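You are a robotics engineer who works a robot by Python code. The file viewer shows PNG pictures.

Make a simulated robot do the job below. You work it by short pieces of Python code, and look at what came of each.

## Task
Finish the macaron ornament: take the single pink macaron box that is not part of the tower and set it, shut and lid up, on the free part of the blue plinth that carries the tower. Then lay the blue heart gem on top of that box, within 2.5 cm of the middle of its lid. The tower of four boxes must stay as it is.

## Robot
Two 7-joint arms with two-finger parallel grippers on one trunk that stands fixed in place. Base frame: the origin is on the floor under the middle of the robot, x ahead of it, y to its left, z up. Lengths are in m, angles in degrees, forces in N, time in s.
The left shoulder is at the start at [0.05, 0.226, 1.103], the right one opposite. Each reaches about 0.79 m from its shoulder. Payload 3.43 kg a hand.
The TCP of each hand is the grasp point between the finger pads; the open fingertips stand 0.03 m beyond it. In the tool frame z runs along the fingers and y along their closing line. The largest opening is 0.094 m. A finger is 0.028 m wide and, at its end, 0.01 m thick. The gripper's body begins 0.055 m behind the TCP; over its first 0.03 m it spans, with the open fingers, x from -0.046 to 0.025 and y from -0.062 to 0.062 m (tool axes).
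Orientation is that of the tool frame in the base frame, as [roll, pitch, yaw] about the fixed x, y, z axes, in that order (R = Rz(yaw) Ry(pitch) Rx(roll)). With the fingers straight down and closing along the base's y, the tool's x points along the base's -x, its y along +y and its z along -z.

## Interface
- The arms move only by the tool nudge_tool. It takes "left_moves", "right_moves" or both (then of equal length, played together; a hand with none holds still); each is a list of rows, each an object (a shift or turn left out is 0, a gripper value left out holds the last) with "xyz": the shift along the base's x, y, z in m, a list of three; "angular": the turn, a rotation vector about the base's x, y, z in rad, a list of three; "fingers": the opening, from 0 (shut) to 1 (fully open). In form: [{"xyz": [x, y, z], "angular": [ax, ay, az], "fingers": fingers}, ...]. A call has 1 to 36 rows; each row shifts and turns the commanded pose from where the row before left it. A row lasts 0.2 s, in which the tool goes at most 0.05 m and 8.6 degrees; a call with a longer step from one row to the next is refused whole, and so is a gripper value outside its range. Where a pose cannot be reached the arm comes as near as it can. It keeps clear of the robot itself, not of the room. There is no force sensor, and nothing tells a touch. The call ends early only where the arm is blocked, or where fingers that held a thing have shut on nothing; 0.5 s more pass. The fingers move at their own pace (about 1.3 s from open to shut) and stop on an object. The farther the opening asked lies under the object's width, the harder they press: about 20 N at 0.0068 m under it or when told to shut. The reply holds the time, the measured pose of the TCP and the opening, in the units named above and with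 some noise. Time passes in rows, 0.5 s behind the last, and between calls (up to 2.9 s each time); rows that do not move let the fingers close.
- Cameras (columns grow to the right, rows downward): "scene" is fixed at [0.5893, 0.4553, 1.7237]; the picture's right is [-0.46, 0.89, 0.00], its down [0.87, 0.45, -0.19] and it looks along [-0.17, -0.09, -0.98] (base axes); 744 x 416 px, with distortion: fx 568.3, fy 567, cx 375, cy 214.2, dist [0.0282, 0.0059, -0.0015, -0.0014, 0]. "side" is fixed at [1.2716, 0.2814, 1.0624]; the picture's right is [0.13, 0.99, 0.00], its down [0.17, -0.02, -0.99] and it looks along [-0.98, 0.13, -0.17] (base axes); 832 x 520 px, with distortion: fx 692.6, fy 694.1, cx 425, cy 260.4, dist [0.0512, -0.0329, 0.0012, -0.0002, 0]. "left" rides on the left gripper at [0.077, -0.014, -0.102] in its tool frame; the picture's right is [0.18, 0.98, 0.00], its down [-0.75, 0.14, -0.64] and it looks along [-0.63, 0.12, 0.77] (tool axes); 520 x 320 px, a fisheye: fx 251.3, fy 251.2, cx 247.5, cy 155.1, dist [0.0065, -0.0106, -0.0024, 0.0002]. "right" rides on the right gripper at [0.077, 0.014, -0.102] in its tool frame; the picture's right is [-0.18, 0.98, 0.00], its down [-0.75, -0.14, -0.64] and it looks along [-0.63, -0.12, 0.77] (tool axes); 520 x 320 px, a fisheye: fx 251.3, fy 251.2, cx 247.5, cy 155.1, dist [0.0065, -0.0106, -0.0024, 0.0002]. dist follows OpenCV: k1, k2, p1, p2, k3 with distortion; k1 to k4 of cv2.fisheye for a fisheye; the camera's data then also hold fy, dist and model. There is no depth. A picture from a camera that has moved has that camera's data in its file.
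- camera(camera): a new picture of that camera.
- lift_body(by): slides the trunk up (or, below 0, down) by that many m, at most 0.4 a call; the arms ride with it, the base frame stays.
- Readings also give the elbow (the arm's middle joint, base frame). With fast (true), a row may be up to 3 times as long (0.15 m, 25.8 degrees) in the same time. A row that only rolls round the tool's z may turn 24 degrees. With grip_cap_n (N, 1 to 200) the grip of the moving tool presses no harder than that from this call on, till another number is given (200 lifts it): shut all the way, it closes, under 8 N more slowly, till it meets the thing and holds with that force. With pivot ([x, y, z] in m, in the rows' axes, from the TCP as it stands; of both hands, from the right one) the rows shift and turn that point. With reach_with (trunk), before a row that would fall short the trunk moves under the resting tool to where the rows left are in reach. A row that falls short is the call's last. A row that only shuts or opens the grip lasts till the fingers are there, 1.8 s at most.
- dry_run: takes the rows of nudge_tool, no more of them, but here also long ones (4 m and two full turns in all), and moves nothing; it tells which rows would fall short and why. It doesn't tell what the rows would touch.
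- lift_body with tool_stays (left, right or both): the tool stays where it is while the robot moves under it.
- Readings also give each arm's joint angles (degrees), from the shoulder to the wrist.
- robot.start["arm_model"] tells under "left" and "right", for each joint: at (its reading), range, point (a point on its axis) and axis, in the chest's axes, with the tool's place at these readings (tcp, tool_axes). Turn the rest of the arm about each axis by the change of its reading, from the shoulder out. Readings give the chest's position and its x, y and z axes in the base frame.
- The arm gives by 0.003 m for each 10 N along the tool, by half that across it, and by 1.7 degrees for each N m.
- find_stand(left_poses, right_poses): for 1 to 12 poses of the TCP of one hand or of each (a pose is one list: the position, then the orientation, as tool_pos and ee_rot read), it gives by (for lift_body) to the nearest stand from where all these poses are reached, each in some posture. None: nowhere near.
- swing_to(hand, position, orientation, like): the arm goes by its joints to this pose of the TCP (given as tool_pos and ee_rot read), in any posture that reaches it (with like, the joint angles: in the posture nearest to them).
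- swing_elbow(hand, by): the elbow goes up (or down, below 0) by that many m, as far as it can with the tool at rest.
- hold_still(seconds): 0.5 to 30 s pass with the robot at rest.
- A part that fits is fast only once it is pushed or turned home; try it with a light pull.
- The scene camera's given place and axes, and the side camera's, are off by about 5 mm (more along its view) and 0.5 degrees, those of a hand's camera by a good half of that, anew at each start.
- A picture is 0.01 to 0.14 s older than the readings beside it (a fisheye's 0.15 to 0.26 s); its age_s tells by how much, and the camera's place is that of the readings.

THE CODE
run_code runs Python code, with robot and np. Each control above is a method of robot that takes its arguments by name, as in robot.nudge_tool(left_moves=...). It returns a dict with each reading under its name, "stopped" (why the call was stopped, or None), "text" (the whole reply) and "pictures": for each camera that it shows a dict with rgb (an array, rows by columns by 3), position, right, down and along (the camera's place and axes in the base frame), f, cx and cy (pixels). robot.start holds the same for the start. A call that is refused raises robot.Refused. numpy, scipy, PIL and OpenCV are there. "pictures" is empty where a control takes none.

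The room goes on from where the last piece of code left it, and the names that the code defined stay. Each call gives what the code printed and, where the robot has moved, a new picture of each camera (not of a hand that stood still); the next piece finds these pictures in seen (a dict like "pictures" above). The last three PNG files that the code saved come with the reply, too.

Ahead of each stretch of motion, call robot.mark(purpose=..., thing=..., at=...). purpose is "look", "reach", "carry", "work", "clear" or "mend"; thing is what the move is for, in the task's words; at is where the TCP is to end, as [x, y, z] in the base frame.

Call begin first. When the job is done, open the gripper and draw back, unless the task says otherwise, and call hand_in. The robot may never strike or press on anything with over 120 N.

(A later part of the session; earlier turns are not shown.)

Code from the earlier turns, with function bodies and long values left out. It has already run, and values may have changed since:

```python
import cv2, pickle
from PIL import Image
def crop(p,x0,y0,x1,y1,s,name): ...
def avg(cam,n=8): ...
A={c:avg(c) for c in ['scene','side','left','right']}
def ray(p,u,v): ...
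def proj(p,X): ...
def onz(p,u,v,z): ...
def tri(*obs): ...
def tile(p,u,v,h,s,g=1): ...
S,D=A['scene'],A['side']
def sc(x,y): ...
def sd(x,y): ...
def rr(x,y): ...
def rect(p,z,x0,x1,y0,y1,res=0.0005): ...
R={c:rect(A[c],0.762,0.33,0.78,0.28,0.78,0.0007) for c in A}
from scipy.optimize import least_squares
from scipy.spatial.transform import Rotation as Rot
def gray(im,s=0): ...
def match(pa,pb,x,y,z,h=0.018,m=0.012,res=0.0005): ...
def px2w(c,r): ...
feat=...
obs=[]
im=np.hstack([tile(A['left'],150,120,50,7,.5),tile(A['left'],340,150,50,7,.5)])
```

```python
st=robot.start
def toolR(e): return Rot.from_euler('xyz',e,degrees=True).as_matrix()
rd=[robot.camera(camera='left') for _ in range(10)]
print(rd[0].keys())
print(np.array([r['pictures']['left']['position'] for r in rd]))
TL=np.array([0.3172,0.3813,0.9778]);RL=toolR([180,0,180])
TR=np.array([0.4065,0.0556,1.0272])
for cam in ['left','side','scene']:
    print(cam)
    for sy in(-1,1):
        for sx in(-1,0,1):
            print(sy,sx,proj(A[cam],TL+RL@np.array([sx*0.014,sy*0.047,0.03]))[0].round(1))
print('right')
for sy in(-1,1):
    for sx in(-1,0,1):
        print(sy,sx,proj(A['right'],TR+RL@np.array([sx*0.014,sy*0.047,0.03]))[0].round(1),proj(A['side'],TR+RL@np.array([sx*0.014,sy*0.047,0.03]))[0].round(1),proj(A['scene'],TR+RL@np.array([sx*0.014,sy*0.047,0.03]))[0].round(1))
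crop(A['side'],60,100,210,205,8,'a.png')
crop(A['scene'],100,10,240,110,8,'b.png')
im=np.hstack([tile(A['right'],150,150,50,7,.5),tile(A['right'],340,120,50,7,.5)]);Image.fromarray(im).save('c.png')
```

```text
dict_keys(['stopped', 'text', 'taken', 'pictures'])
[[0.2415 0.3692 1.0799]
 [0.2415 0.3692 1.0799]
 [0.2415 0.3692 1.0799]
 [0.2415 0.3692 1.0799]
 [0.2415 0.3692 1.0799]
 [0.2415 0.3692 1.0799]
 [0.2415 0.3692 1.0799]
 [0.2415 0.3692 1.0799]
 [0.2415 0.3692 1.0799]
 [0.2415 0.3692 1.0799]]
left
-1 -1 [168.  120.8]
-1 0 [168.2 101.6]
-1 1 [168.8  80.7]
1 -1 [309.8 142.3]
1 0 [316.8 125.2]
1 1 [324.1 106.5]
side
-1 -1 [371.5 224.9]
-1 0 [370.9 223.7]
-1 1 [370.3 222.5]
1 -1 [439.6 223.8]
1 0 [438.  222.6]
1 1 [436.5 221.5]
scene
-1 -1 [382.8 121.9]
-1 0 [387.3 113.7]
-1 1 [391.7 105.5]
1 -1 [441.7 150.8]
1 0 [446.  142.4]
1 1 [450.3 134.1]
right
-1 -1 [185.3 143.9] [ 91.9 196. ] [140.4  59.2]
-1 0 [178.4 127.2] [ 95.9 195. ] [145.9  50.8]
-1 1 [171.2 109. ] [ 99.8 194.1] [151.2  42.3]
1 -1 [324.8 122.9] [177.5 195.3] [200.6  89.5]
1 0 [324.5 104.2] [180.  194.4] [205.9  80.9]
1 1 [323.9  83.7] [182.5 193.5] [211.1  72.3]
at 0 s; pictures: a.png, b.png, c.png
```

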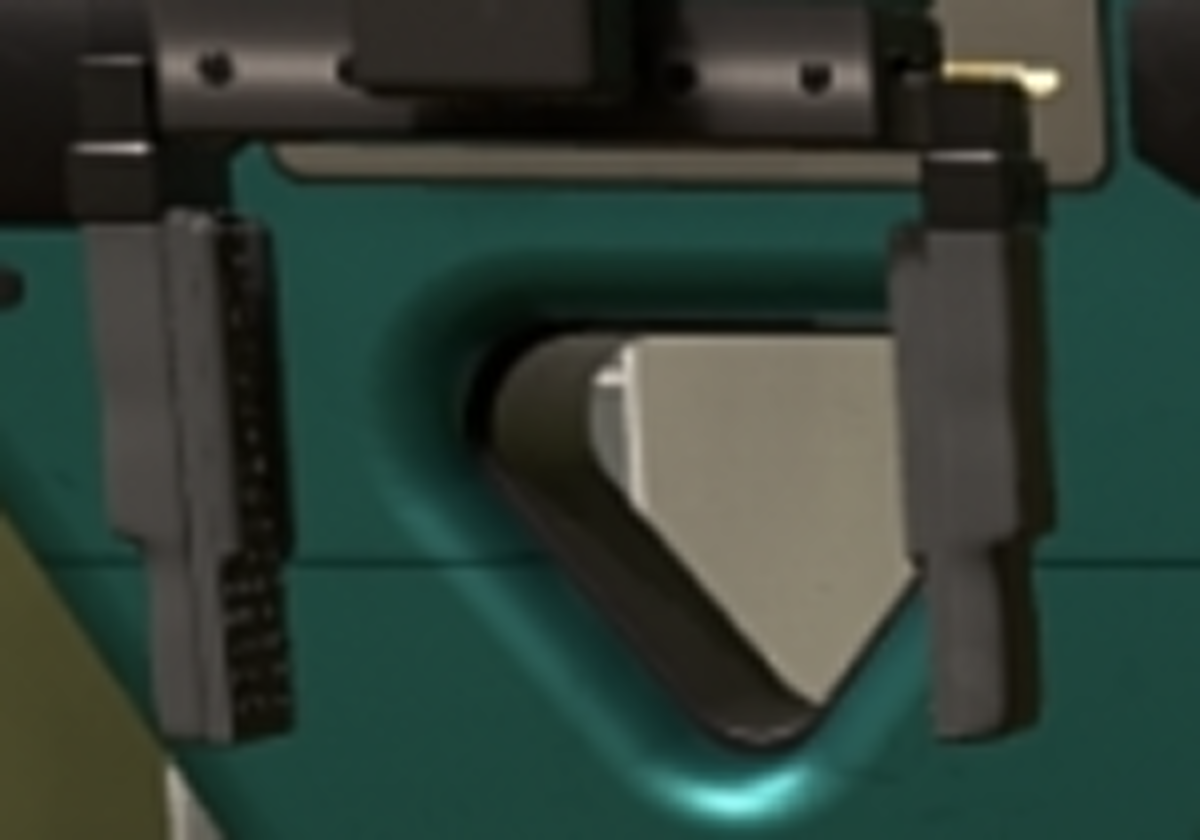

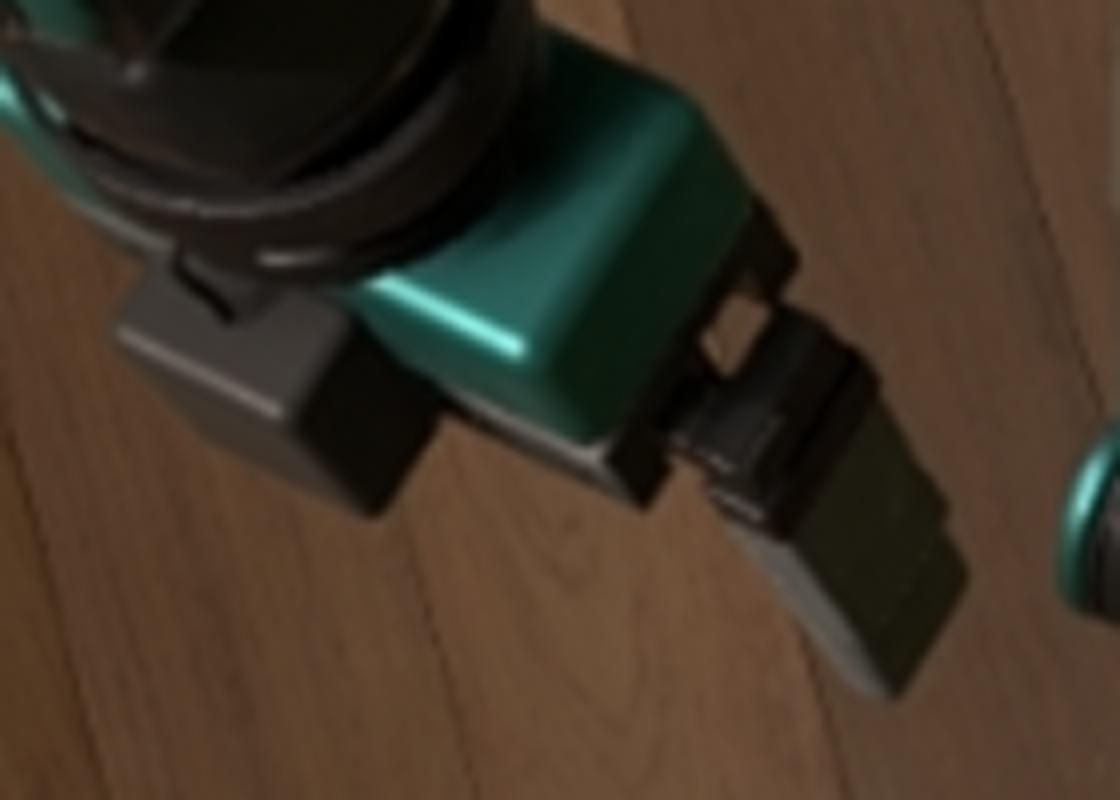

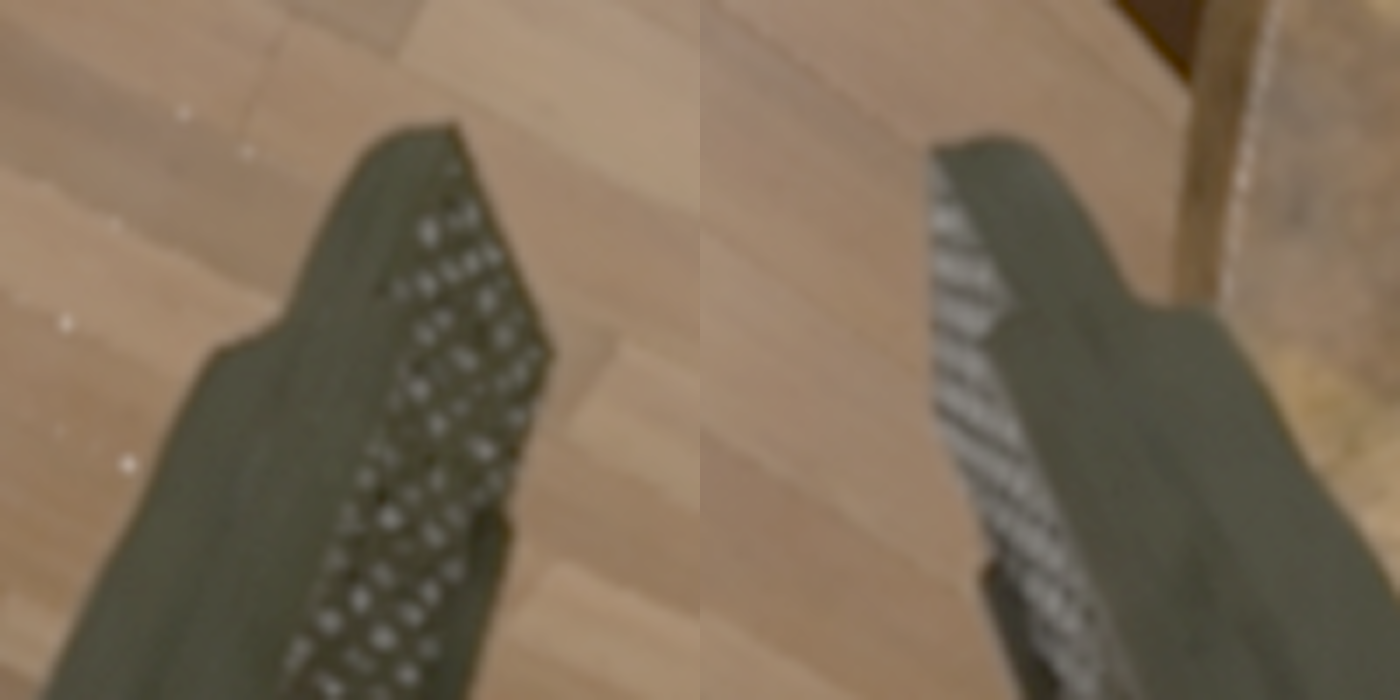

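```python
cams=['scene','side','left','right']
def corr(p,d):
    q=dict(p);M=np.stack([p['right'],p['down'],p['along']],1)
    U,_,Vt=np.linalg.svd(M);M=U@Vt
    q['position']=np.array(p['position'])+M@d[:3]
    M2=M@Rot.from_rotvec(d[3:6]).as_matrix()
    q['right'],q['down'],q['along']=M2.T
    return q
# tool pose consistent with the hand camera's pose
def toolpose(p,cam):
    s=1 if cam=='left' else -1
    e=st[cam+'_ee_rot'];return np.array(st[cam+'_tool_pos']),toolR(e)
fing=[('left','L',1,-1,0,(171.0,85.6)),('left','L',-1,-1,0,(170.0,123.9)),('left','L',1,1,0,(327.0,112.1)),('left','L',-1,1,0,(313.6,143.9)),
('right','R',1,-1,0,(164.6,117.1)),('right','R',-1,-1,0,(178.6,149.9)),('right','R',1,1,0,(322.1,90.6)),('right','R',-1,1,0,(322.7,127.9)),
('side','L',-1,-1,0,(370.05,222.4)),('side','L',-1,1,0,(439.25,221.6)),('side','R',-1,-1,0,(88.6,192.7)),('side','R',1,-1,0,(96.2,190.8)),('side','R',-1,1,0,(176.7,192.3)),
('scene','L',-1,1,0,(442.75,154.55)),('scene','R',-1,1,1,(211.4,97.1)),('scene','R',1,1,1,(220.6,81.8))]
TP={'L':toolpose(None,'left'),'R':toolpose(None,'right')}
used=sorted({i for i,c,_ in obs if c!='scene'})
def res(v):
    C={c:corr(A[c],v[6*k:6*k+6]) for k,c in enumerate(cams)}
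    zt,zm,w,g,L=v[24:29];xy=v[29:].reshape(-1,2)
    r=[]
    for k,c in enumerate(cams):
        s=1 if k<2 else .6
        r+=list(v[6*k:6*k+3]/(np.array([.004,.004,.007])*s))+list(v[6*k+3:6*k+6]/(np.radians(.4)*s))
    r+=[(w-.013)/.001,(g-.0475)/.0007,(L-.03)/.0007]
    for i,c,uv in obs:
        if i not in used: continue
        X=[*xy[used.index(i)],zt if feat[i][0]=='t' else zm]
        r+=list((proj(C[c],X)[0]-uv)/.2)
    for c,h,sx,sy,out,uv in fing:
        T,R_=TP[h];X=T+R_@np.array([sx*w,sy*(g+out*.009),L-out*.001])
        r+=list((proj(C[c],X)[0]-uv)/.8)
    return np.array(r)
v0=np.r_[np.zeros(24),.758,.761,.013,.0475,.03,np.array([px2w(feat[i][1],feat[i][2]) for i in used]).ravel()]
sol=least_squares(res,v0,loss='soft_l1',x_scale=0.001)
v=sol.x;cov=np.linalg.inv(sol.jac.T@sol.jac);sig=np.sqrt(np.diag(cov))
DC={c:v[6*k:6*k+6] for k,c in enumerate(cams)}
for c in cams: print(c,(DC[c][:3]*1e3).round(1),np.degrees(DC[c][3:]).round(2))
print(v[24:29].round(4),sig[24:31].round(4),np.abs(res(v)).max(),res(v)[-32:].round(1))
C={c:corr(A[c],DC[c]) for c in cams}
S,D=C['scene'],C['side']
def rr(x,y): return (C['right'],380+(x+.5)/6-.5,40+(y+.5)/6-.5)
print('plinth near-right',tri(sc(750,332),sd(775,236),rr(574,332)))
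print('plinth far-right',tri(sc(835,685),sd(1266,372),rr(642,563)))
print('plinth near-left',tri(sc(1081,252),sd(1015,119)))
print('gem',tri(sc(617,272),sd(574,312),rr(430,318)))
print('box',tri(sc(391,233),sd(263,287),rr(262,455)))
def tl(c,u,v,h,s,x,y): return (C[c],u-h+(x+.5)/s-.5,v-h+(y+.5)/s-.5)
print('gem tip',tri(tl('scene',386,298,20,14,185,297),tl('side',486,408,20,14,140,250),tl('left',262,177,20,14,195,290)))
```

```text
scene [ -1.1  -2.7 -11.8] [ 0.07 -0.1   0.11]
side [-3.1 -2.4  3.7] [-0.31  0.26 -0.19]
left [-1.4 -1.8 -2.3] [-0.18 -0.09 -0.18]
right [ 3.1 -4.3  2. ] [-0.26  0.16  0.02]
[0.76   0.7619 0.0132 0.048  0.0299] [0.0009 0.001  0.0002 0.0002 0.0007 0.0005 0.0004] 1.7844797063225075 [-0.1  0.3  0.3 -1.1 -0.2 -0.4 -0.5  1.   0.  -0.2  0.1 -0.5 -0.   0.3
  0.   0.1 -0.2 -0.1  0.5 -0.1 -0.  -0.2 -0.1 -0.1  0.  -0.2  0.5 -0.4
 -0.2  0.5  0.4 -0.5]
plinth near-right (array([0.5412, 0.5051, 0.7821]), [0.0006, 0.0005, 0.0004])
plinth far-right (array([0.6501, 0.598 , 0.7845]), [0.0006, 0.0008, 0.0011])
plinth near-left (array([0.4487, 0.6125, 0.7824]), [0.0008, 0.0008])
gem (array([0.5439, 0.4455, 0.7632]), [0.0001, 0.0009, 0.0008])
box (array([0.5734, 0.3558, 0.7883]), [0.0006, 0.0011, 0.0016])
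gem tip (array([0.5477, 0.4378, 0.767 ]), [0.002, 0.0017, 0.0016])
at 0 s; pictures: none, as the robot has not moved
```

```python
def sb(x,y): return (D,580+(x+.5)/4-.5,150+(y+.5)/4-.5)
def circ(pts):
    pts=np.array(pts,float);Aa=np.c_[2*pts,np.ones(len(pts))];s=np.linalg.lstsq(Aa,(pts**2).sum(1),rcond=None)[0]
    return s[0],s[1],np.sqrt(s[2]+s[0]**2+s[1]**2)
c1=circ([(920,565),(935,505),(945,628),(1020,668),(1060,662),(980,658)])
c2=circ([(957,500),(985,440),(1050,407),(1120,425),(985,588),(1035,617)])
c3=circ([(1033,555),(1050,500),(1100,455),(1150,446),(1060,635),(1110,675)])
c4=circ([(1076,580),(1335,590),(1200,450),(1215,715),(1115,488),(1300,675)])
print(c1,c2,c3,c4)
TW=[tri(sc(*c[:2]),sb(*s)) for c,s in zip([c1,c2,c3,c4],[(325,878),(282,643),(374,428),(391,198)])]
print(TW)
TW=[t[0] for t in TW]
def boxpts(c,R=0.039,H=0.029,n=2.8):
    t=np.linspace(-np.pi/2,np.pi/2,41);a=np.linspace(0,2*np.pi,73)
    r=R*np.abs(np.cos(t))**(2/n);z=H*np.sign(t)*np.abs(np.sin(t))**(2/n)
    return np.stack([np.outer(r,np.cos(a)).ravel(),np.outer(r,np.sin(a)).ravel(),np.repeat(z,len(a))],1)+c
def ring(c,R): 
    a=np.linspace(0,2*np.pi,73);return np.array(c)+np.stack([R*np.cos(a),R*np.sin(a),0*a],1)
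def over(p,x0,y0,x1,y1,s,hulls=[],lines=[],pts=[],g=0.85):
    im=cv2.resize((255*(p['rgb'][y0:y1,x0:x1]/255.)**g).astype(np.uint8),None,fx=s,fy=s,interpolation=cv2.INTER_CUBIC)
    f=lambda X:(((proj(p,X)-[x0,y0]+.5)*s-.5)).round().astype(np.int32)
    for h in hulls: cv2.polylines(im,[cv2.convexHull(f(h))],True,(0,255,0),1)
    for l in lines: cv2.polylines(im,[f(l)],False,(255,0,0),1)
    for q in pts: cv2.drawMarker(im,tuple(int(t) for t in f(q)[0]),(255,255,0),cv2.MARKER_CROSS,12,1)
    return im
BOX=np.array([0.5734,0.3558,0.789])
PL=np.array([[0.5412,0.5051,.782],[0.6495,0.598,.782],[0.557,0.7054,.782],[0.4487,0.6125,.782],[0.5412,0.5051,.782]])
hs=[boxpts(c) for c in TW+[BOX]];ls=[PL,ring(BOX,.04)]
Image.fromarray(over(S,290,250,590,416,5,hs,ls)).save('a.png')
Image.fromarray(over(D,350,160,740,460,4,hs,ls)).save('b.png')
Image.fromarray(over(C['right'],390,40,520,160,8,hs,ls)).save('c.png')
```

```text
(np.float64(1027.0679175495197), np.float64(560.5398617109179), np.float64(107.2542219411017)) (np.float64(1062.0158398591248), np.float64(513.7867794204205), np.float64(106.62179906242572)) (np.float64(1150.703425812584), np.float64(562.7405474026802), np.float64(117.97370855020884)) (np.float64(1205.8143925646377), np.float64(582.7579247277595), np.float64(131.29953946206152))
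[(array([0.5721, 0.64  , 0.8108]), [0.0003, 0.0003]), (array([0.5525, 0.6324, 0.8726]), [0.0003, 0.0003]), (array([0.556 , 0.6534, 0.9337]), [0.0004, 0.0004]), (array([0.5559, 0.6547, 0.997 ]), [0.0005, 0.0005])]
at 0 s; pictures: a.png, b.png, c.png
```

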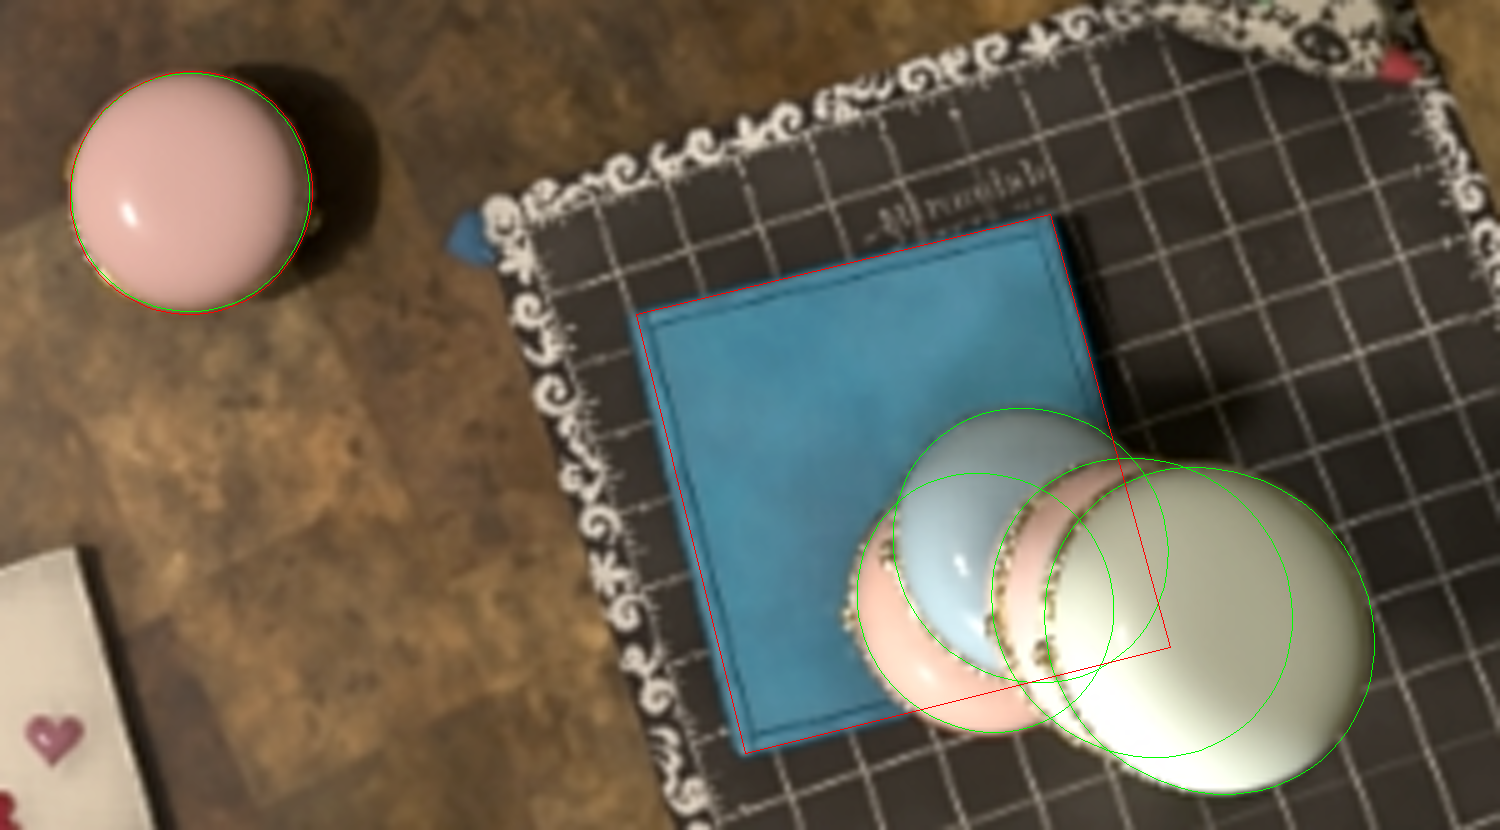

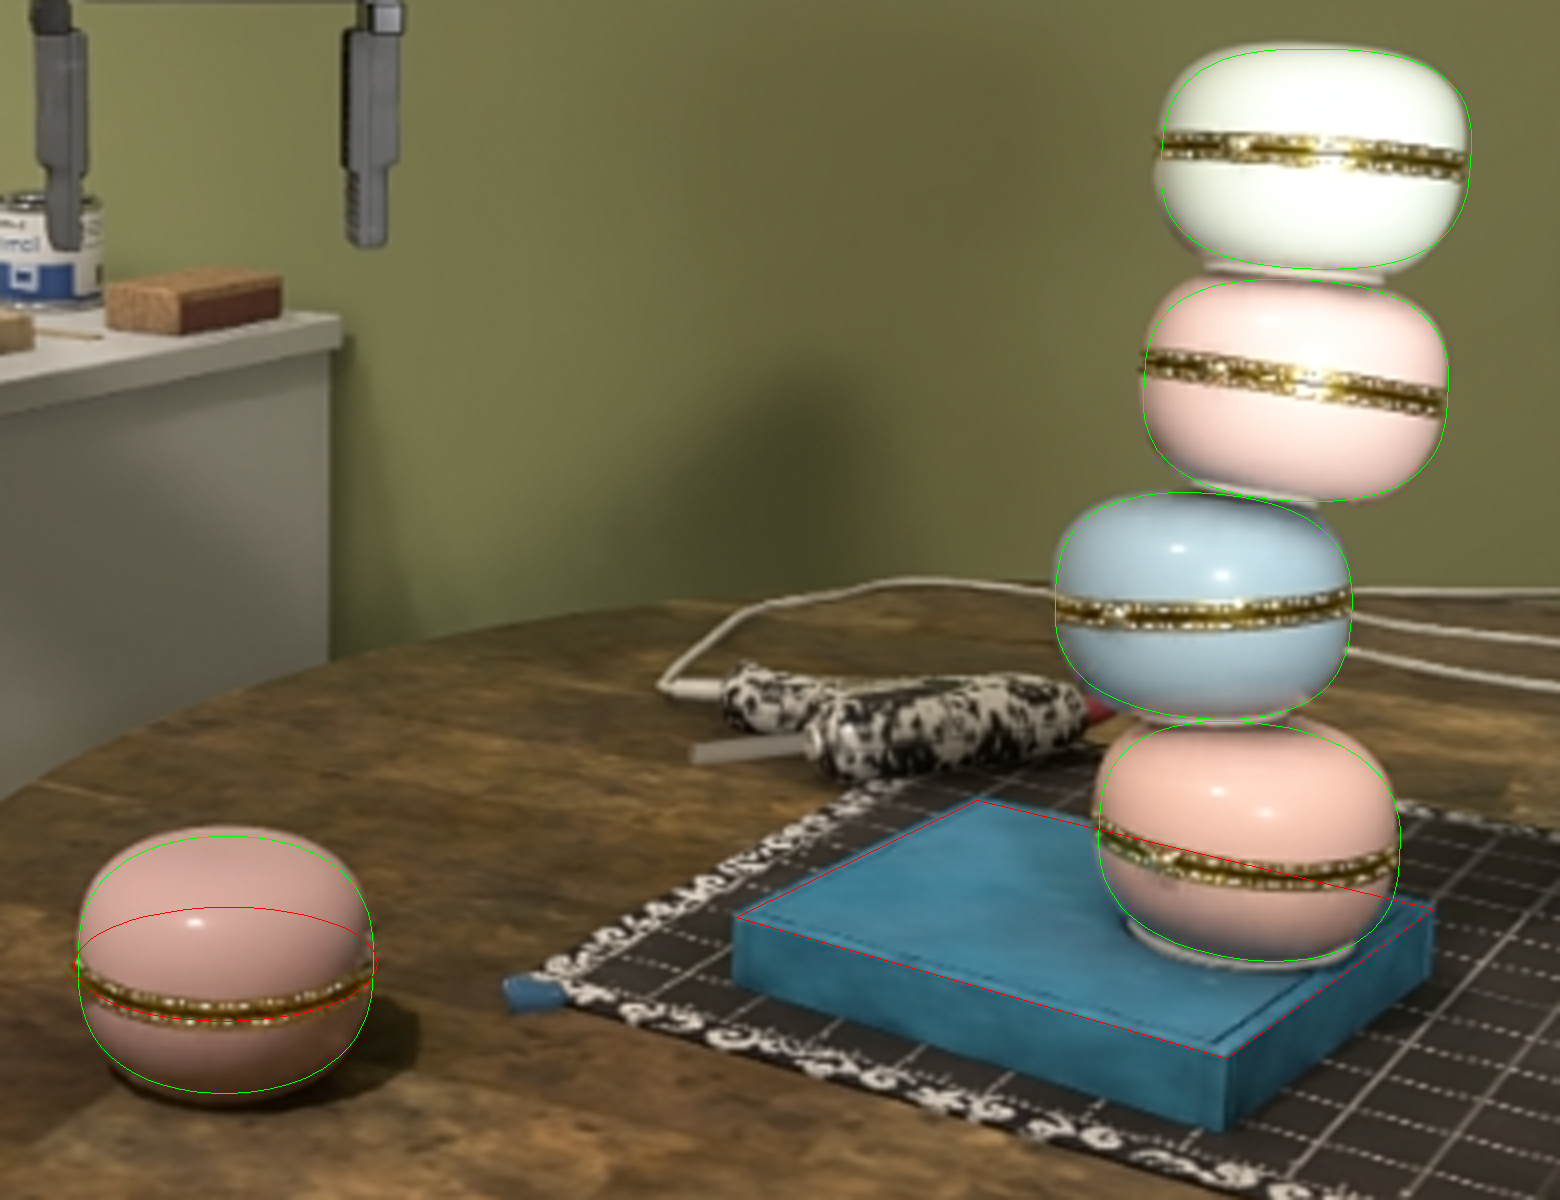

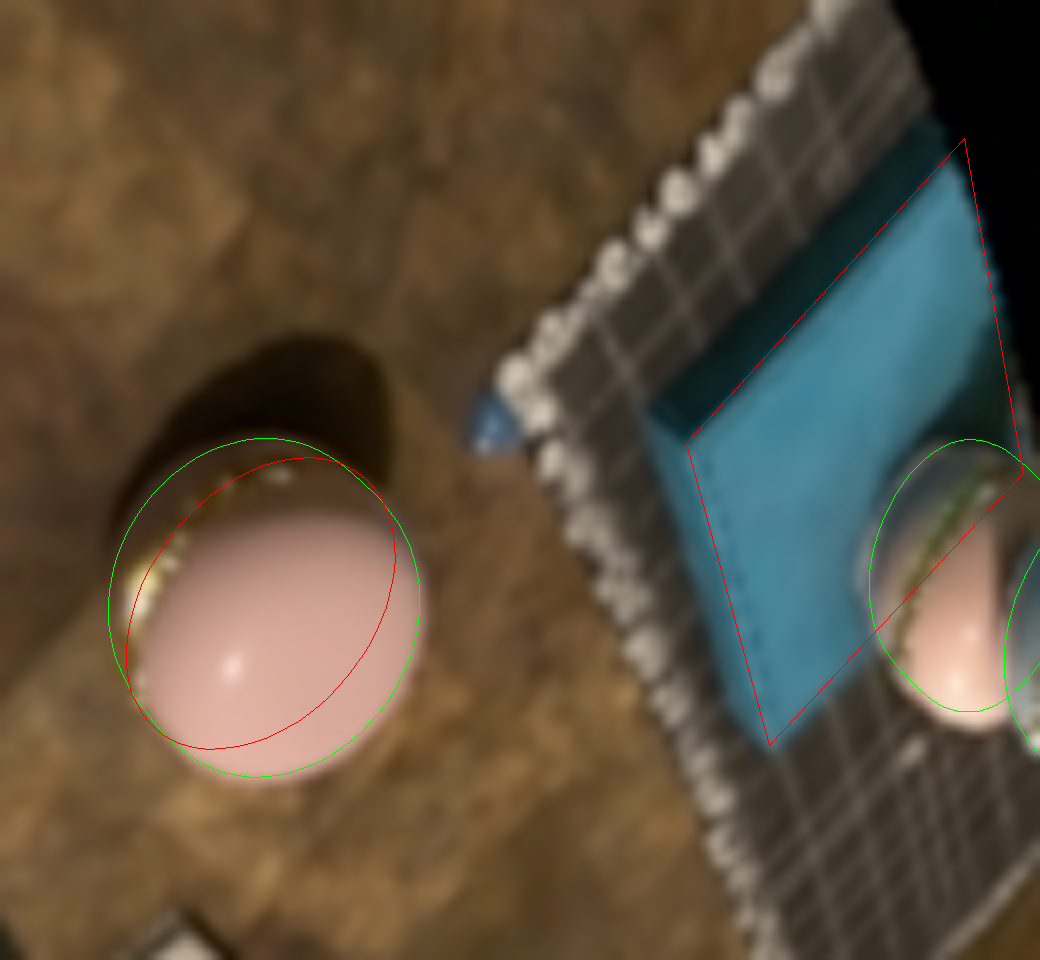

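```python
from scipy.spatial.transform import Slerp
R0=np.diag([-1.,1,-1])
def RH(h,t): return Rot.from_euler('z',h,degrees=True).as_matrix()@Rot.from_euler('y',-t,degrees=True).as_matrix()@R0
def bez(Ps,s):
    Q=[np.array(p,float) for p in Ps]
    while len(Q)>1: Q=[(1-s)*a+s*b for a,b in zip(Q[:-1],Q[1:])]
    return Q[0]
ease=lambda s:0.5-0.5*np.cos(np.pi*np.clip(s,0,1))
def path(Ps,Ra,Rb,n,rend=1.0):
    ss=np.linspace(0,1,400);X=np.array([bez(Ps,s) for s in ss]);L=np.r_[0,np.cumsum(np.linalg.norm(np.diff(X,axis=0),axis=1))]
    sl=Slerp([0,1],Rot.from_matrix([Ra,Rb]));out=[]
    for k in range(n+1):
        e=ease(k/n);out.append((bez(Ps,np.interp(e*L[-1],L,ss)),sl(ease(k/n/rend)).as_matrix()))
    return out
def rows(ps,f=None):
    o=[]
    for k,((a,Ra),(b,Rb)) in enumerate(zip(ps[:-1],ps[1:])):
        r={'xyz':[float(x) for x in b-a],'angular':[float(x) for x in Rot.from_matrix(Rb@Ra.T).as_rotvec()]}
        if f is not None and f[k] is not None: r['fingers']=float(f[k])
        o.append(r)
    print('max step',round(max(np.linalg.norm(r['xyz']) for r in o),4),round(max(np.degrees(np.linalg.norm(r['angular'])) for r in o),2))
    return o
e1=np.array([.759,.651,0]);e2=np.array([-.651,.759,0]);C0=np.array([.5412,.5051,.782])
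BOX=np.array([.5734,.3558,.7905])
DEST=C0+.035*e1+.036*e2+[0,0,.0305]
Rg=RH(58,28);Rp=RH(76,28)
G=BOX-0.011*Rg[:,2];PRE=G-0.065*Rg[:,2];PD=DEST-0.011*Rp[:,2]
print(G,PRE,DEST,PD)
cur=np.array(st['left_tool_pos']);curR=toolR(st['left_ee_rot'])
p1=path([cur,cur+[.1,-.04,0],PRE-0.06*Rg[:,2],PRE],curR,Rg,13)
r1=rows(p1)
chk=r1+rows([(PRE,Rg),(G,Rg),(G+[0,0,.05],Rg),(PD+[0,0,.015],Rp),(PD,Rp),(PD-.08*Rp[:,2],Rp),(np.array([.544,.445,.792]),RH(80,0))])
print(robot.dry_run(left_moves=chk)['text'])
def campose(T,R_):
    M=np.array([[0.1834,0.983,0],[-0.753,0.1405,-0.6429],[-0.632,0.1178,0.7659]])
    p=dict(A['left']);p['position']=T+R_@np.array([.077,-.014,-.102]);p['right'],p['down'],p['along']=(R_@M.T).T
    return corr(p,DC['left'])
for T,R_ in p1[6:]+[(G,Rg)]: print(T.round(3),proj(campose(T,R_),[[.544,.4455,.763],BOX]).round(0).tolist())
```

```text
[0.5706634  0.35142052 0.80021242] [0.55449257 0.32554178 0.85760402] [0.544329 0.555209 0.8125  ] [0.54307967 0.55019821 0.82221242]
max step 0.0347 7.69
max step 0.2011 28.28
left hand would fall short: row 13, 14, 15, 16, 17, 19 (row 13: joint 1, 2 at its end (1 is at the shoulder); short by 0.005 m and 1.0 degrees; another posture of the arm reaches the last pose; with reach_with the robot looks for a place from which the rows are in reach)
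[0.434 0.34  0.953] [[260.0, 111.0], [195.0, 111.0]]
[0.464 0.331 0.94 ] [[269.0, 101.0], [202.0, 94.0]]
[0.493 0.324 0.923] [[281.0, 95.0], [213.0, 82.0]]
[0.518 0.319 0.905] [[293.0, 95.0], [227.0, 76.0]]
[0.536 0.318 0.888] [[302.0, 100.0], [239.0, 76.0]]
[0.548 0.321 0.872] [[307.0, 106.0], [247.0, 80.0]]
[0.553 0.324 0.861] [[308.0, 110.0], [249.0, 84.0]]
[0.554 0.326 0.858] [[308.0, 112.0], [249.0, 86.0]]
[0.571 0.351 0.8  ] [[322.0, 150.0], [250.0, 135.0]]
at 0 s; pictures: scene, side
```

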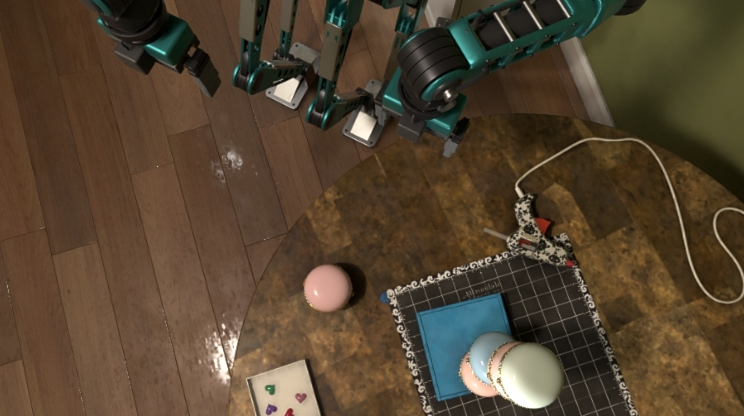

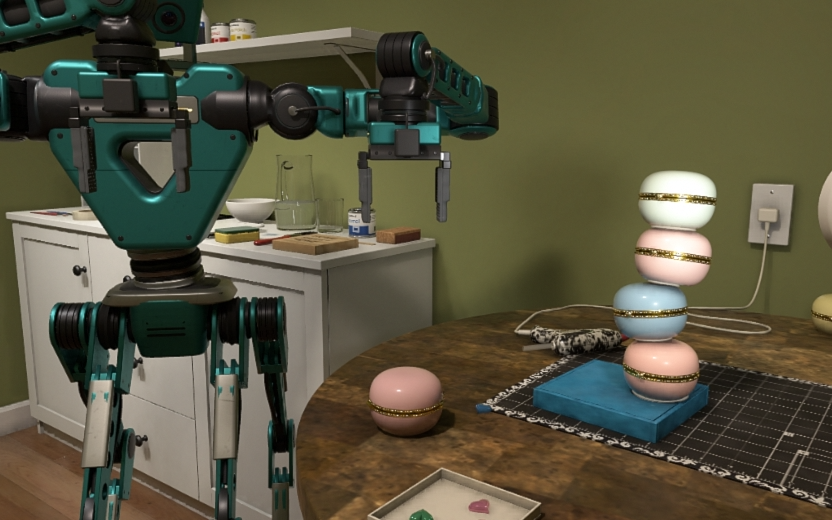

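```python
AM=st['arm_model']['left'];q0=np.array(AM['at']);rng=np.array(AM['range']);CH=np.array([0,0,1.1025])
def fk(q,ch=CH):
    R_=np.eye(3);t=np.zeros(3);pts=[]
    for i in range(7):
        a=np.array(AM['axis'][i]);a/=np.linalg.norm(a);p=np.array(AM['point'][i])
        pts.append(R_@p+t+ch)
        Ri=Rot.from_rotvec(a*np.radians(q[i]-q0[i])).as_matrix();ti=p-Ri@p
        t=R_@ti+t;R_=R_@Ri
    return R_@np.array(AM['tcp'])+t+ch,R_@np.array(AM['tool_axes']).T,np.array(pts)
def ik(T,R_,qi,ez=None,w=1e-4,ch=CH):
    def f(q):
        t,r,p=fk(q,ch)
        return np.r_[(t-T)*10,Rot.from_matrix(r@R_.T).as_rotvec()*2,(q-qi)*w,[] if ez is None else [(p[3,2]-ez)*.5]]
    s=least_squares(f,np.clip(qi,rng[:,0]+1,rng[:,1]-1),bounds=(rng[:,0],rng[:,1]))
    return s.x,np.linalg.norm(s.fun[:6])
rs=np.random.RandomState(0)
for name,T,R_ in [('PRE',PRE,Rg),('G',G,Rg),('PD',PD,Rp),('gem',np.array([.544,.445,.792]),RH(80,0))]:
    print(name)
    for ez in (1.0,1.05,1.1,1.15):
        seenq=[]
        for k in range(8):
            q,e=ik(T,R_,rs.uniform(rng[:,0],rng[:,1]) if k else np.array([70,30,-60,60,90,-80,0.]),ez,1e-6)
            if e<2e-3 and q[5]<0 and not any(np.abs(q-s).max()<5 for s in seenq):
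                seenq.append(q);print(' ',ez,q.round(0),fk(q)[2][3].round(3))
```

```text
PRE
  1.0 [ 62.  42. -62.  86.  41. -98.  92.] [0.265 0.415 1.   ]
  1.05 [ 76.  45. -84.  86.  53. -90. 100.] [0.273 0.426 1.05 ]
  1.1 [  91.   44. -105.   86.   64.  -81.  105.] [0.281 0.424 1.1  ]
  1.15 [ 104.   39. -126.   86.   74.  -71.  110.] [0.291 0.406 1.15 ]
G
  1.0 [ 63.  42. -72.  76.  43. -86.  92.] [0.265 0.415 1.   ]
  1.05 [ 78.  43. -96.  76.  56. -77. 100.] [0.279 0.419 1.05 ]
  1.1 [  92.   40. -120.   76.   68.  -67.  105.] [0.295 0.407 1.1  ]
  1.15 [ 104.   31. -144.   76.   83.  -54.  109.] [0.313 0.372 1.15 ]
PD
  1.0 [ 56.  51. -50.  59.  39. -84.  79.] [0.227 0.451 1.   ]
  1.05 [ 73.  55. -84.  59.  57. -75.  87.] [0.233 0.463 1.05 ]
  1.1 [  92.   53. -120.   59.   76.  -64.   91.] [0.248 0.457 1.1  ]
  1.15 [ 103.   46. -147.   59.   94.  -54.   93.] [0.268 0.435 1.138]
  1.15 [ 102.   10.  144.   59. -163.  -32.   48.] [0.343 0.292 1.15 ]
gem
  1.0 [ 60.  45. -53.  53.  65. -88.  81.] [0.25  0.431 1.   ]
  1.0 [ 69.  -2.  75.  53. -65. -88.  31.] [0.336 0.237 1.   ]
  1.05 [ 76.  49. -89.  53.  88. -77.  83.] [0.257 0.442 1.05 ]
  1.1 [  92.   46. -126.   53.  114.  -65.   81.] [0.274 0.431 1.1  ]
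  1.1 [  92.    2.  124.   53. -114.  -65.   31.] [0.353 0.254 1.1  ]
  1.15 [ 100.   40. -147.   53.  132.  -58.   76.] [0.289 0.412 1.127]
  1.15 [ 100.   10.  147.   53. -142.  -55.   39.] [0.345 0.291 1.136]
at 0 s; pictures: none, as the robot has not moved
```

```python
PRE=G-0.095*Rg[:,2]
for ez in (1.02,1.05,1.08):
    qp,e=ik(PRE,Rg,np.array([76,45,-84,86,53,-90,100.]),ez,1e-6);print(qp.round(1),e)
    for s in np.linspace(0,1,9):
        t,r,p=fk(q0+(qp-q0)*s);print('  ',t.round(3),r[:,2].round(2),p[3].round(3))
print(Rot.from_matrix(Rg).as_euler('xyz',degrees=True))
```

```text
[  67.5   43.   -66.4   89.5   45.4 -101.2   95.4] 7.336490408934885e-10
   [0.317 0.382 0.978] [ 0.  0. -1.] [0.069 0.529 1.105]
   [0.337 0.398 0.955] [ 0.03 -0.02 -1.  ] [0.075 0.528 1.074]
   [0.36  0.404 0.929] [ 0.05 -0.03 -1.  ] [0.088 0.522 1.046]
   [0.385 0.401 0.904] [ 0.06 -0.02 -1.  ] [0.11  0.513 1.022]
   [0.414 0.39  0.883] [ 0.06  0.01 -1.  ] [0.138 0.5   1.005]
   [0.445 0.374 0.869] [ 0.08  0.07 -0.99] [0.17  0.484 0.995]
   [0.478 0.354 0.863] [ 0.11  0.16 -0.98] [0.204 0.465 0.995]
   [0.512 0.333 0.867] [ 0.17  0.27 -0.95] [0.238 0.443 1.003]
   [0.547 0.314 0.884] [ 0.25  0.4  -0.88] [0.27  0.419 1.02 ]
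[ 75.8  44.9 -78.7  89.5  52.4 -96.3  99.7] 2.8050415349657216e-10
   [0.317 0.382 0.978] [ 0.  0. -1.] [0.069 0.529 1.105]
   [0.337 0.394 0.953] [ 0.02 -0.04 -1.  ] [0.075 0.528 1.075]
   [0.359 0.397 0.927] [ 0.03 -0.06 -1.  ] [0.09  0.523 1.049]
   [0.385 0.39  0.901] [ 0.04 -0.06 -1.  ] [0.113 0.514 1.027]
   [0.414 0.376 0.88 ] [ 0.05 -0.03 -1.  ] [0.142 0.502 1.013]
   [0.445 0.358 0.866] [ 0.06  0.03 -1.  ] [0.175 0.486 1.008]
   [0.478 0.34  0.86 ] [ 0.1   0.13 -0.99] [0.21  0.468 1.012]
   [0.512 0.324 0.866] [ 0.16  0.25 -0.95] [0.243 0.448 1.026]
   [0.547 0.314 0.884] [ 0.25  0.4  -0.88] [0.273 0.426 1.05 ]
[ 84.4  45.4 -91.2  89.5  58.8 -91.1 103.3] 5.581898092261937e-10
   [0.317 0.382 0.978] [ 0.  0. -1.] [0.069 0.529 1.105]
   [0.336 0.391 0.951] [ 0.02 -0.05 -1.  ] [0.076 0.528 1.076]
   [0.359 0.388 0.923] [ 0.03 -0.09 -1.  ] [0.092 0.522 1.05 ]
   [0.386 0.377 0.897] [ 0.03 -0.09 -1.  ] [0.117 0.514 1.03 ]
   [0.415 0.359 0.876] [ 0.03 -0.07 -1.  ] [0.148 0.501 1.019]
   [0.445 0.339 0.862] [ 0.05 -0.   -1.  ] [0.182 0.486 1.018]
   [0.477 0.323 0.857] [ 0.09  0.1  -0.99] [0.217 0.469 1.028]
   [0.511 0.313 0.863] [ 0.15  0.24 -0.96] [0.25  0.449 1.049]
   [0.547 0.314 0.884] [ 0.25  0.4  -0.88] [0.276 0.428 1.08 ]
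[-180.   28. -122.]
at 0 s; pictures: none, as the robot has not moved
```

```python
qp,e=ik(PRE,Rg,np.array([76,45,-84,86,53,-90,100.]),1.05,1e-6)
robot.mark(purpose='reach',thing='single pink macaron box',at=[float(x) for x in G])
r=robot.swing_to(hand='left',position=[float(x) for x in PRE],orientation=[180.,28.,-122.],like=[float(x) for x in qp])
print(r['text'])
L1raw=avg('left');L1=corr(L1raw,DC['left'])
def fingers(T,R_,op):
    o=[]
    for s in(-1,1):
        o.append(np.array([T+R_@np.array([x,s*op/2,z]) for x,z in [(.0132,-.02),(.0132,.03),(-.0132,.03),(-.0132,-.02)]]))
    return o
Image.fromarray(over(L1,130,10,400,200,5,[boxpts(BOX,H=.0305)],[ring(BOX,.04),PL]+fingers(G,Rg,.094))).save('a.png')
u,v_=proj(L1,[.544,.4455,.763])[0]
Image.fromarray(tile(L1,round(u),round(v_),30,14,.7)).save('b.png')
```

```text
t: 3.1
left_tool_pos: [0.5461, 0.3128, 0.8837]
left_ee_rot: [179.8, 28.2, -121.8]
left_opening: 0.0937
left_joint angles: [73.5, 44.4, -75.5, 89.4, 50.5, -97.8, 98.9]
left_elbow: [0.2712, 0.4237, 1.0424]
right_tool_pos: [0.4074, 0.056, 1.0275]
right_ee_rot: [180.0, -0.1, 180.0]
right_opening: 0.0941
right_joint angles: [97.9, 3.6, -78.0, 84.9, -83.1, 103.1, -97.0]
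right_elbow: [0.3533, -0.2247, 1.1501]
trunk travel left (down, up): [-0.13, 0.136]
chest position: [-0.0001, -0.001, 1.1023]
chest axes: [[1.0, 0.0, 0.0001], [0.0, 1.0, -0.0001], [-0.0001, 0.0001, 1.0]]
at 3 s; pictures: scene, left, side, a.png, b.png
```

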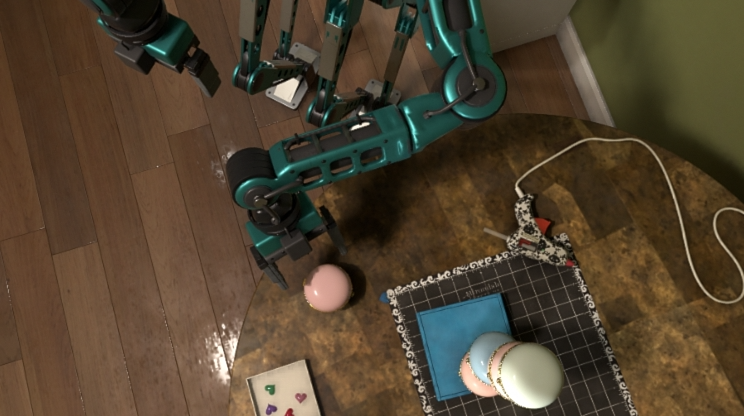

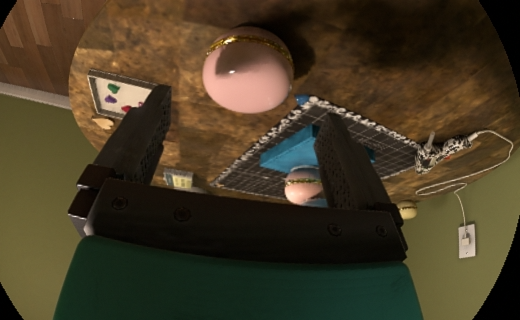

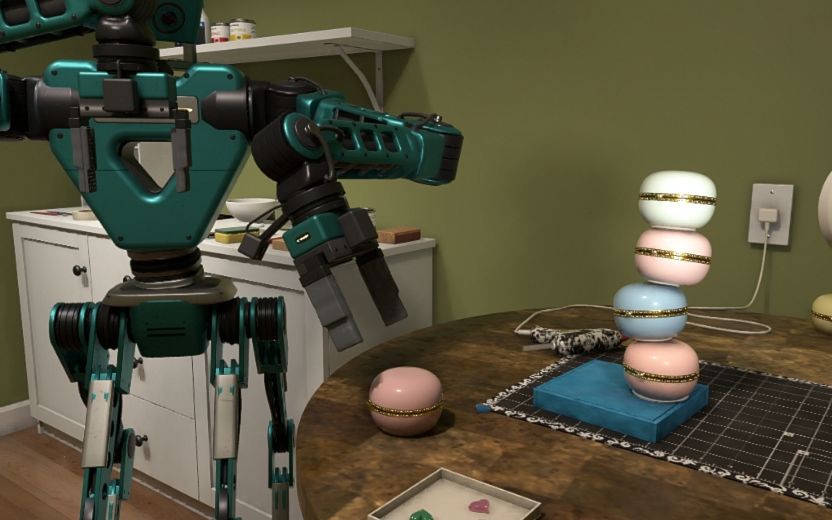

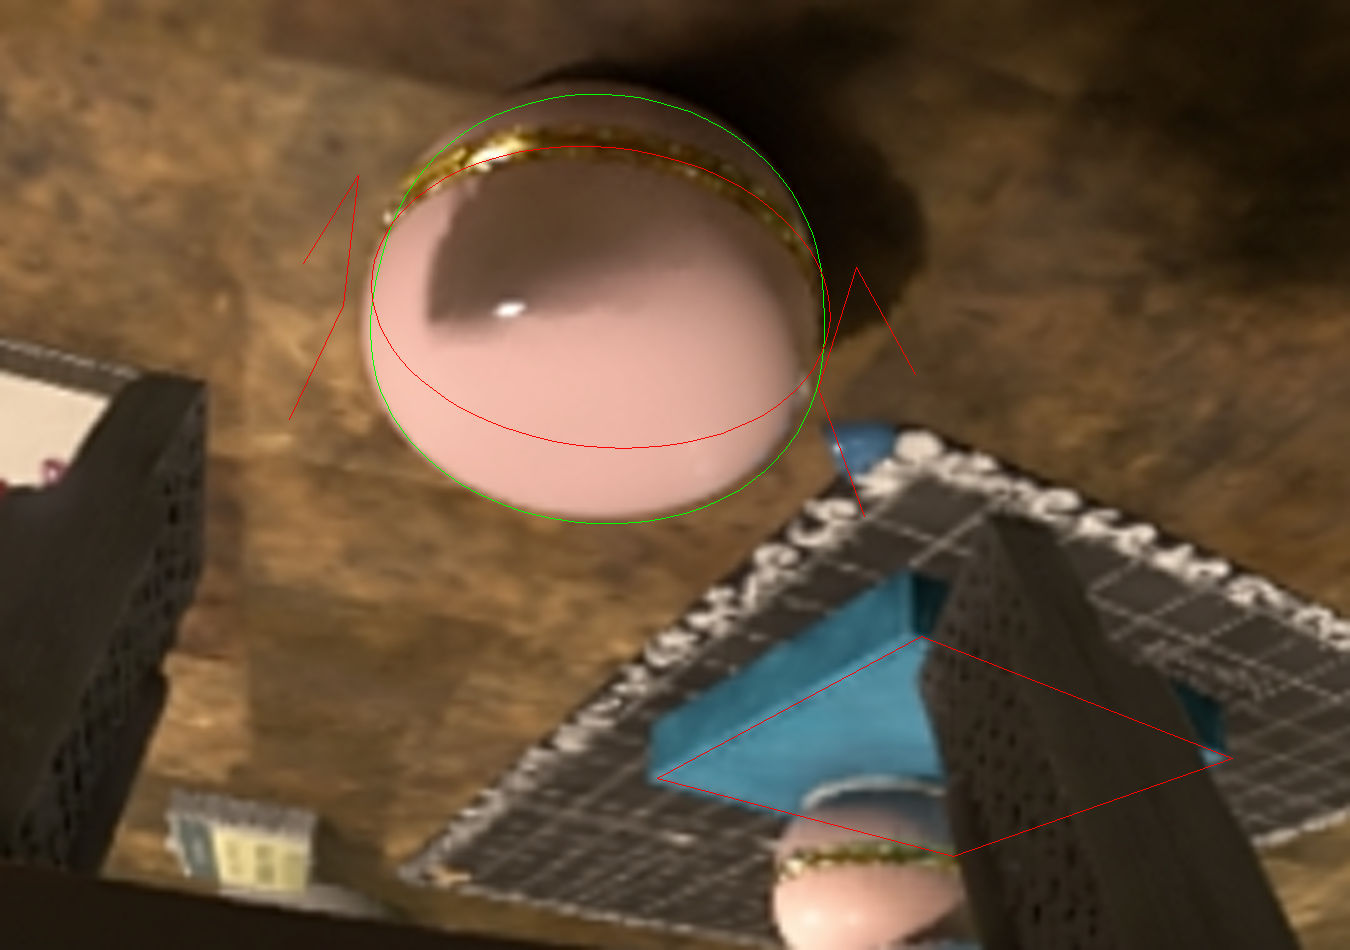

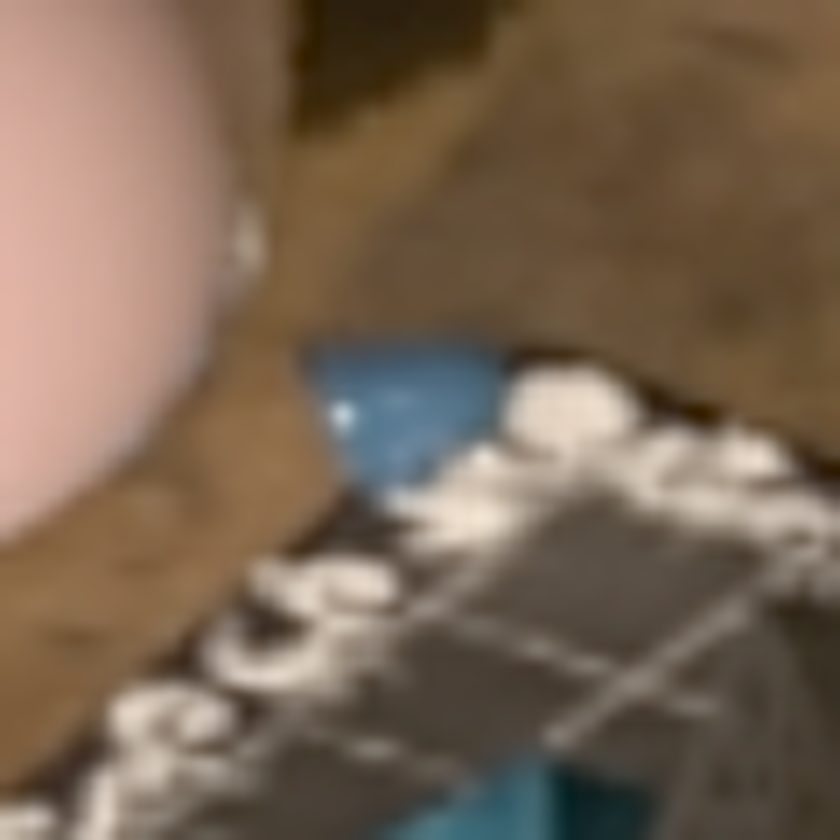

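```python
def locate(p,pts,minc=.7,h=.014,m=.007,verbose=True):
    O=[]
    for x,y,z in pts:
        uv=proj(p,[x,y,z])[0]
        if not(10<uv[0]<510 and 5<uv[1]<215): continue
        k=match(C['scene'],p,x,y,z,h=h,m=m)
        if k and k[0]>minc: O.append(([x,y,z],k[3]))
    X=np.array([o[0] for o in O]);U=np.array([o[1] for o in O])
    f=lambda d:np.r_[(proj(corr(p,d),X)-U).ravel()/.3,d[:3]/.002,d[3:]/np.radians(.5)]
    s=least_squares(f,np.zeros(6),loss='soft_l1',x_scale=.001)
    q=corr(p,s.x)
    if verbose: print(len(O),'pts; shift mm',((q['position']-p['position'])*1e3).round(1),'rot',np.degrees(s.x[3:]).round(2),'rms px',np.sqrt(np.mean((proj(q,X)-U)**2)).round(2))
    return q
M0=np.array([.5335,.446,0])
def onmat(x,y):
    d=np.array([x,y,0])-M0;return min(d@e1,d@e2)
grid=[]
for x in np.arange(.40,.70,.02):
    for y in np.arange(.28,.62,.02):
        if onmat(x,y)<-.02 and np.hypot(x-.56,y-.365)>.075: grid.append((x,y,.76))
for s in np.arange(.02,.2,.02):
    grid.append((*(M0+e1*s+e2*.012)[:2],.7619));grid.append((*(M0+e2*s+e1*.012)[:2],.7619))
L1b=locate(L1,grid)
# camera in tool frame, from the start calibration
T0,Rr0=TP['L'];Mc=Rr0.T@np.stack([C['left'][k] for k in('right','down','along')],1);tc=Rr0.T@(C['left']['position']-T0)
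def tool_from_cam(p):
    R_=np.stack([p[k] for k in('right','down','along')],1)@Mc.T;return p['position']-R_@tc,R_
for p in (L1,L1b):
    T,R_=tool_from_cam(p);print(T.round(4),Rot.from_matrix(R_).as_euler('xyz',degrees=True).round(2),(R_.T@(BOX-T)).round(4))
print(PRE)
Image.fromarray(over(L1b,130,10,400,200,5,[boxpts(BOX,H=.0305)],[ring(BOX,.04),PL]+fingers(G,Rg,.094))).save('a.png')
print(robot.dry_run(left_moves=rows([(PRE,Rg),(G,Rg),(G+[0,0,.05],Rg),(PD+[0,0,.015],Rp),(PD,Rp),(PD-.08*Rp[:,2],Rp),(np.array([.544,.445,.792]),RH(110,0))]))['text'])
```

```text
94 pts; shift mm [-1.5  0.4  1.4] rot [0.05 0.   0.16] rms px 0.21
[0.5484 0.3124 0.8829] [-179.86   28.15 -121.54] [-0.0006  0.0016  0.1051]
[0.5469 0.3128 0.8841] [ 179.98   28.08 -121.68] [-5.000e-04 -1.000e-04  1.064e-01]
[0.54702911 0.31359775 0.88409244]
max step 0.2011 43.78
every row is in reach
at 3 s; pictures: scene, side, a.png
```

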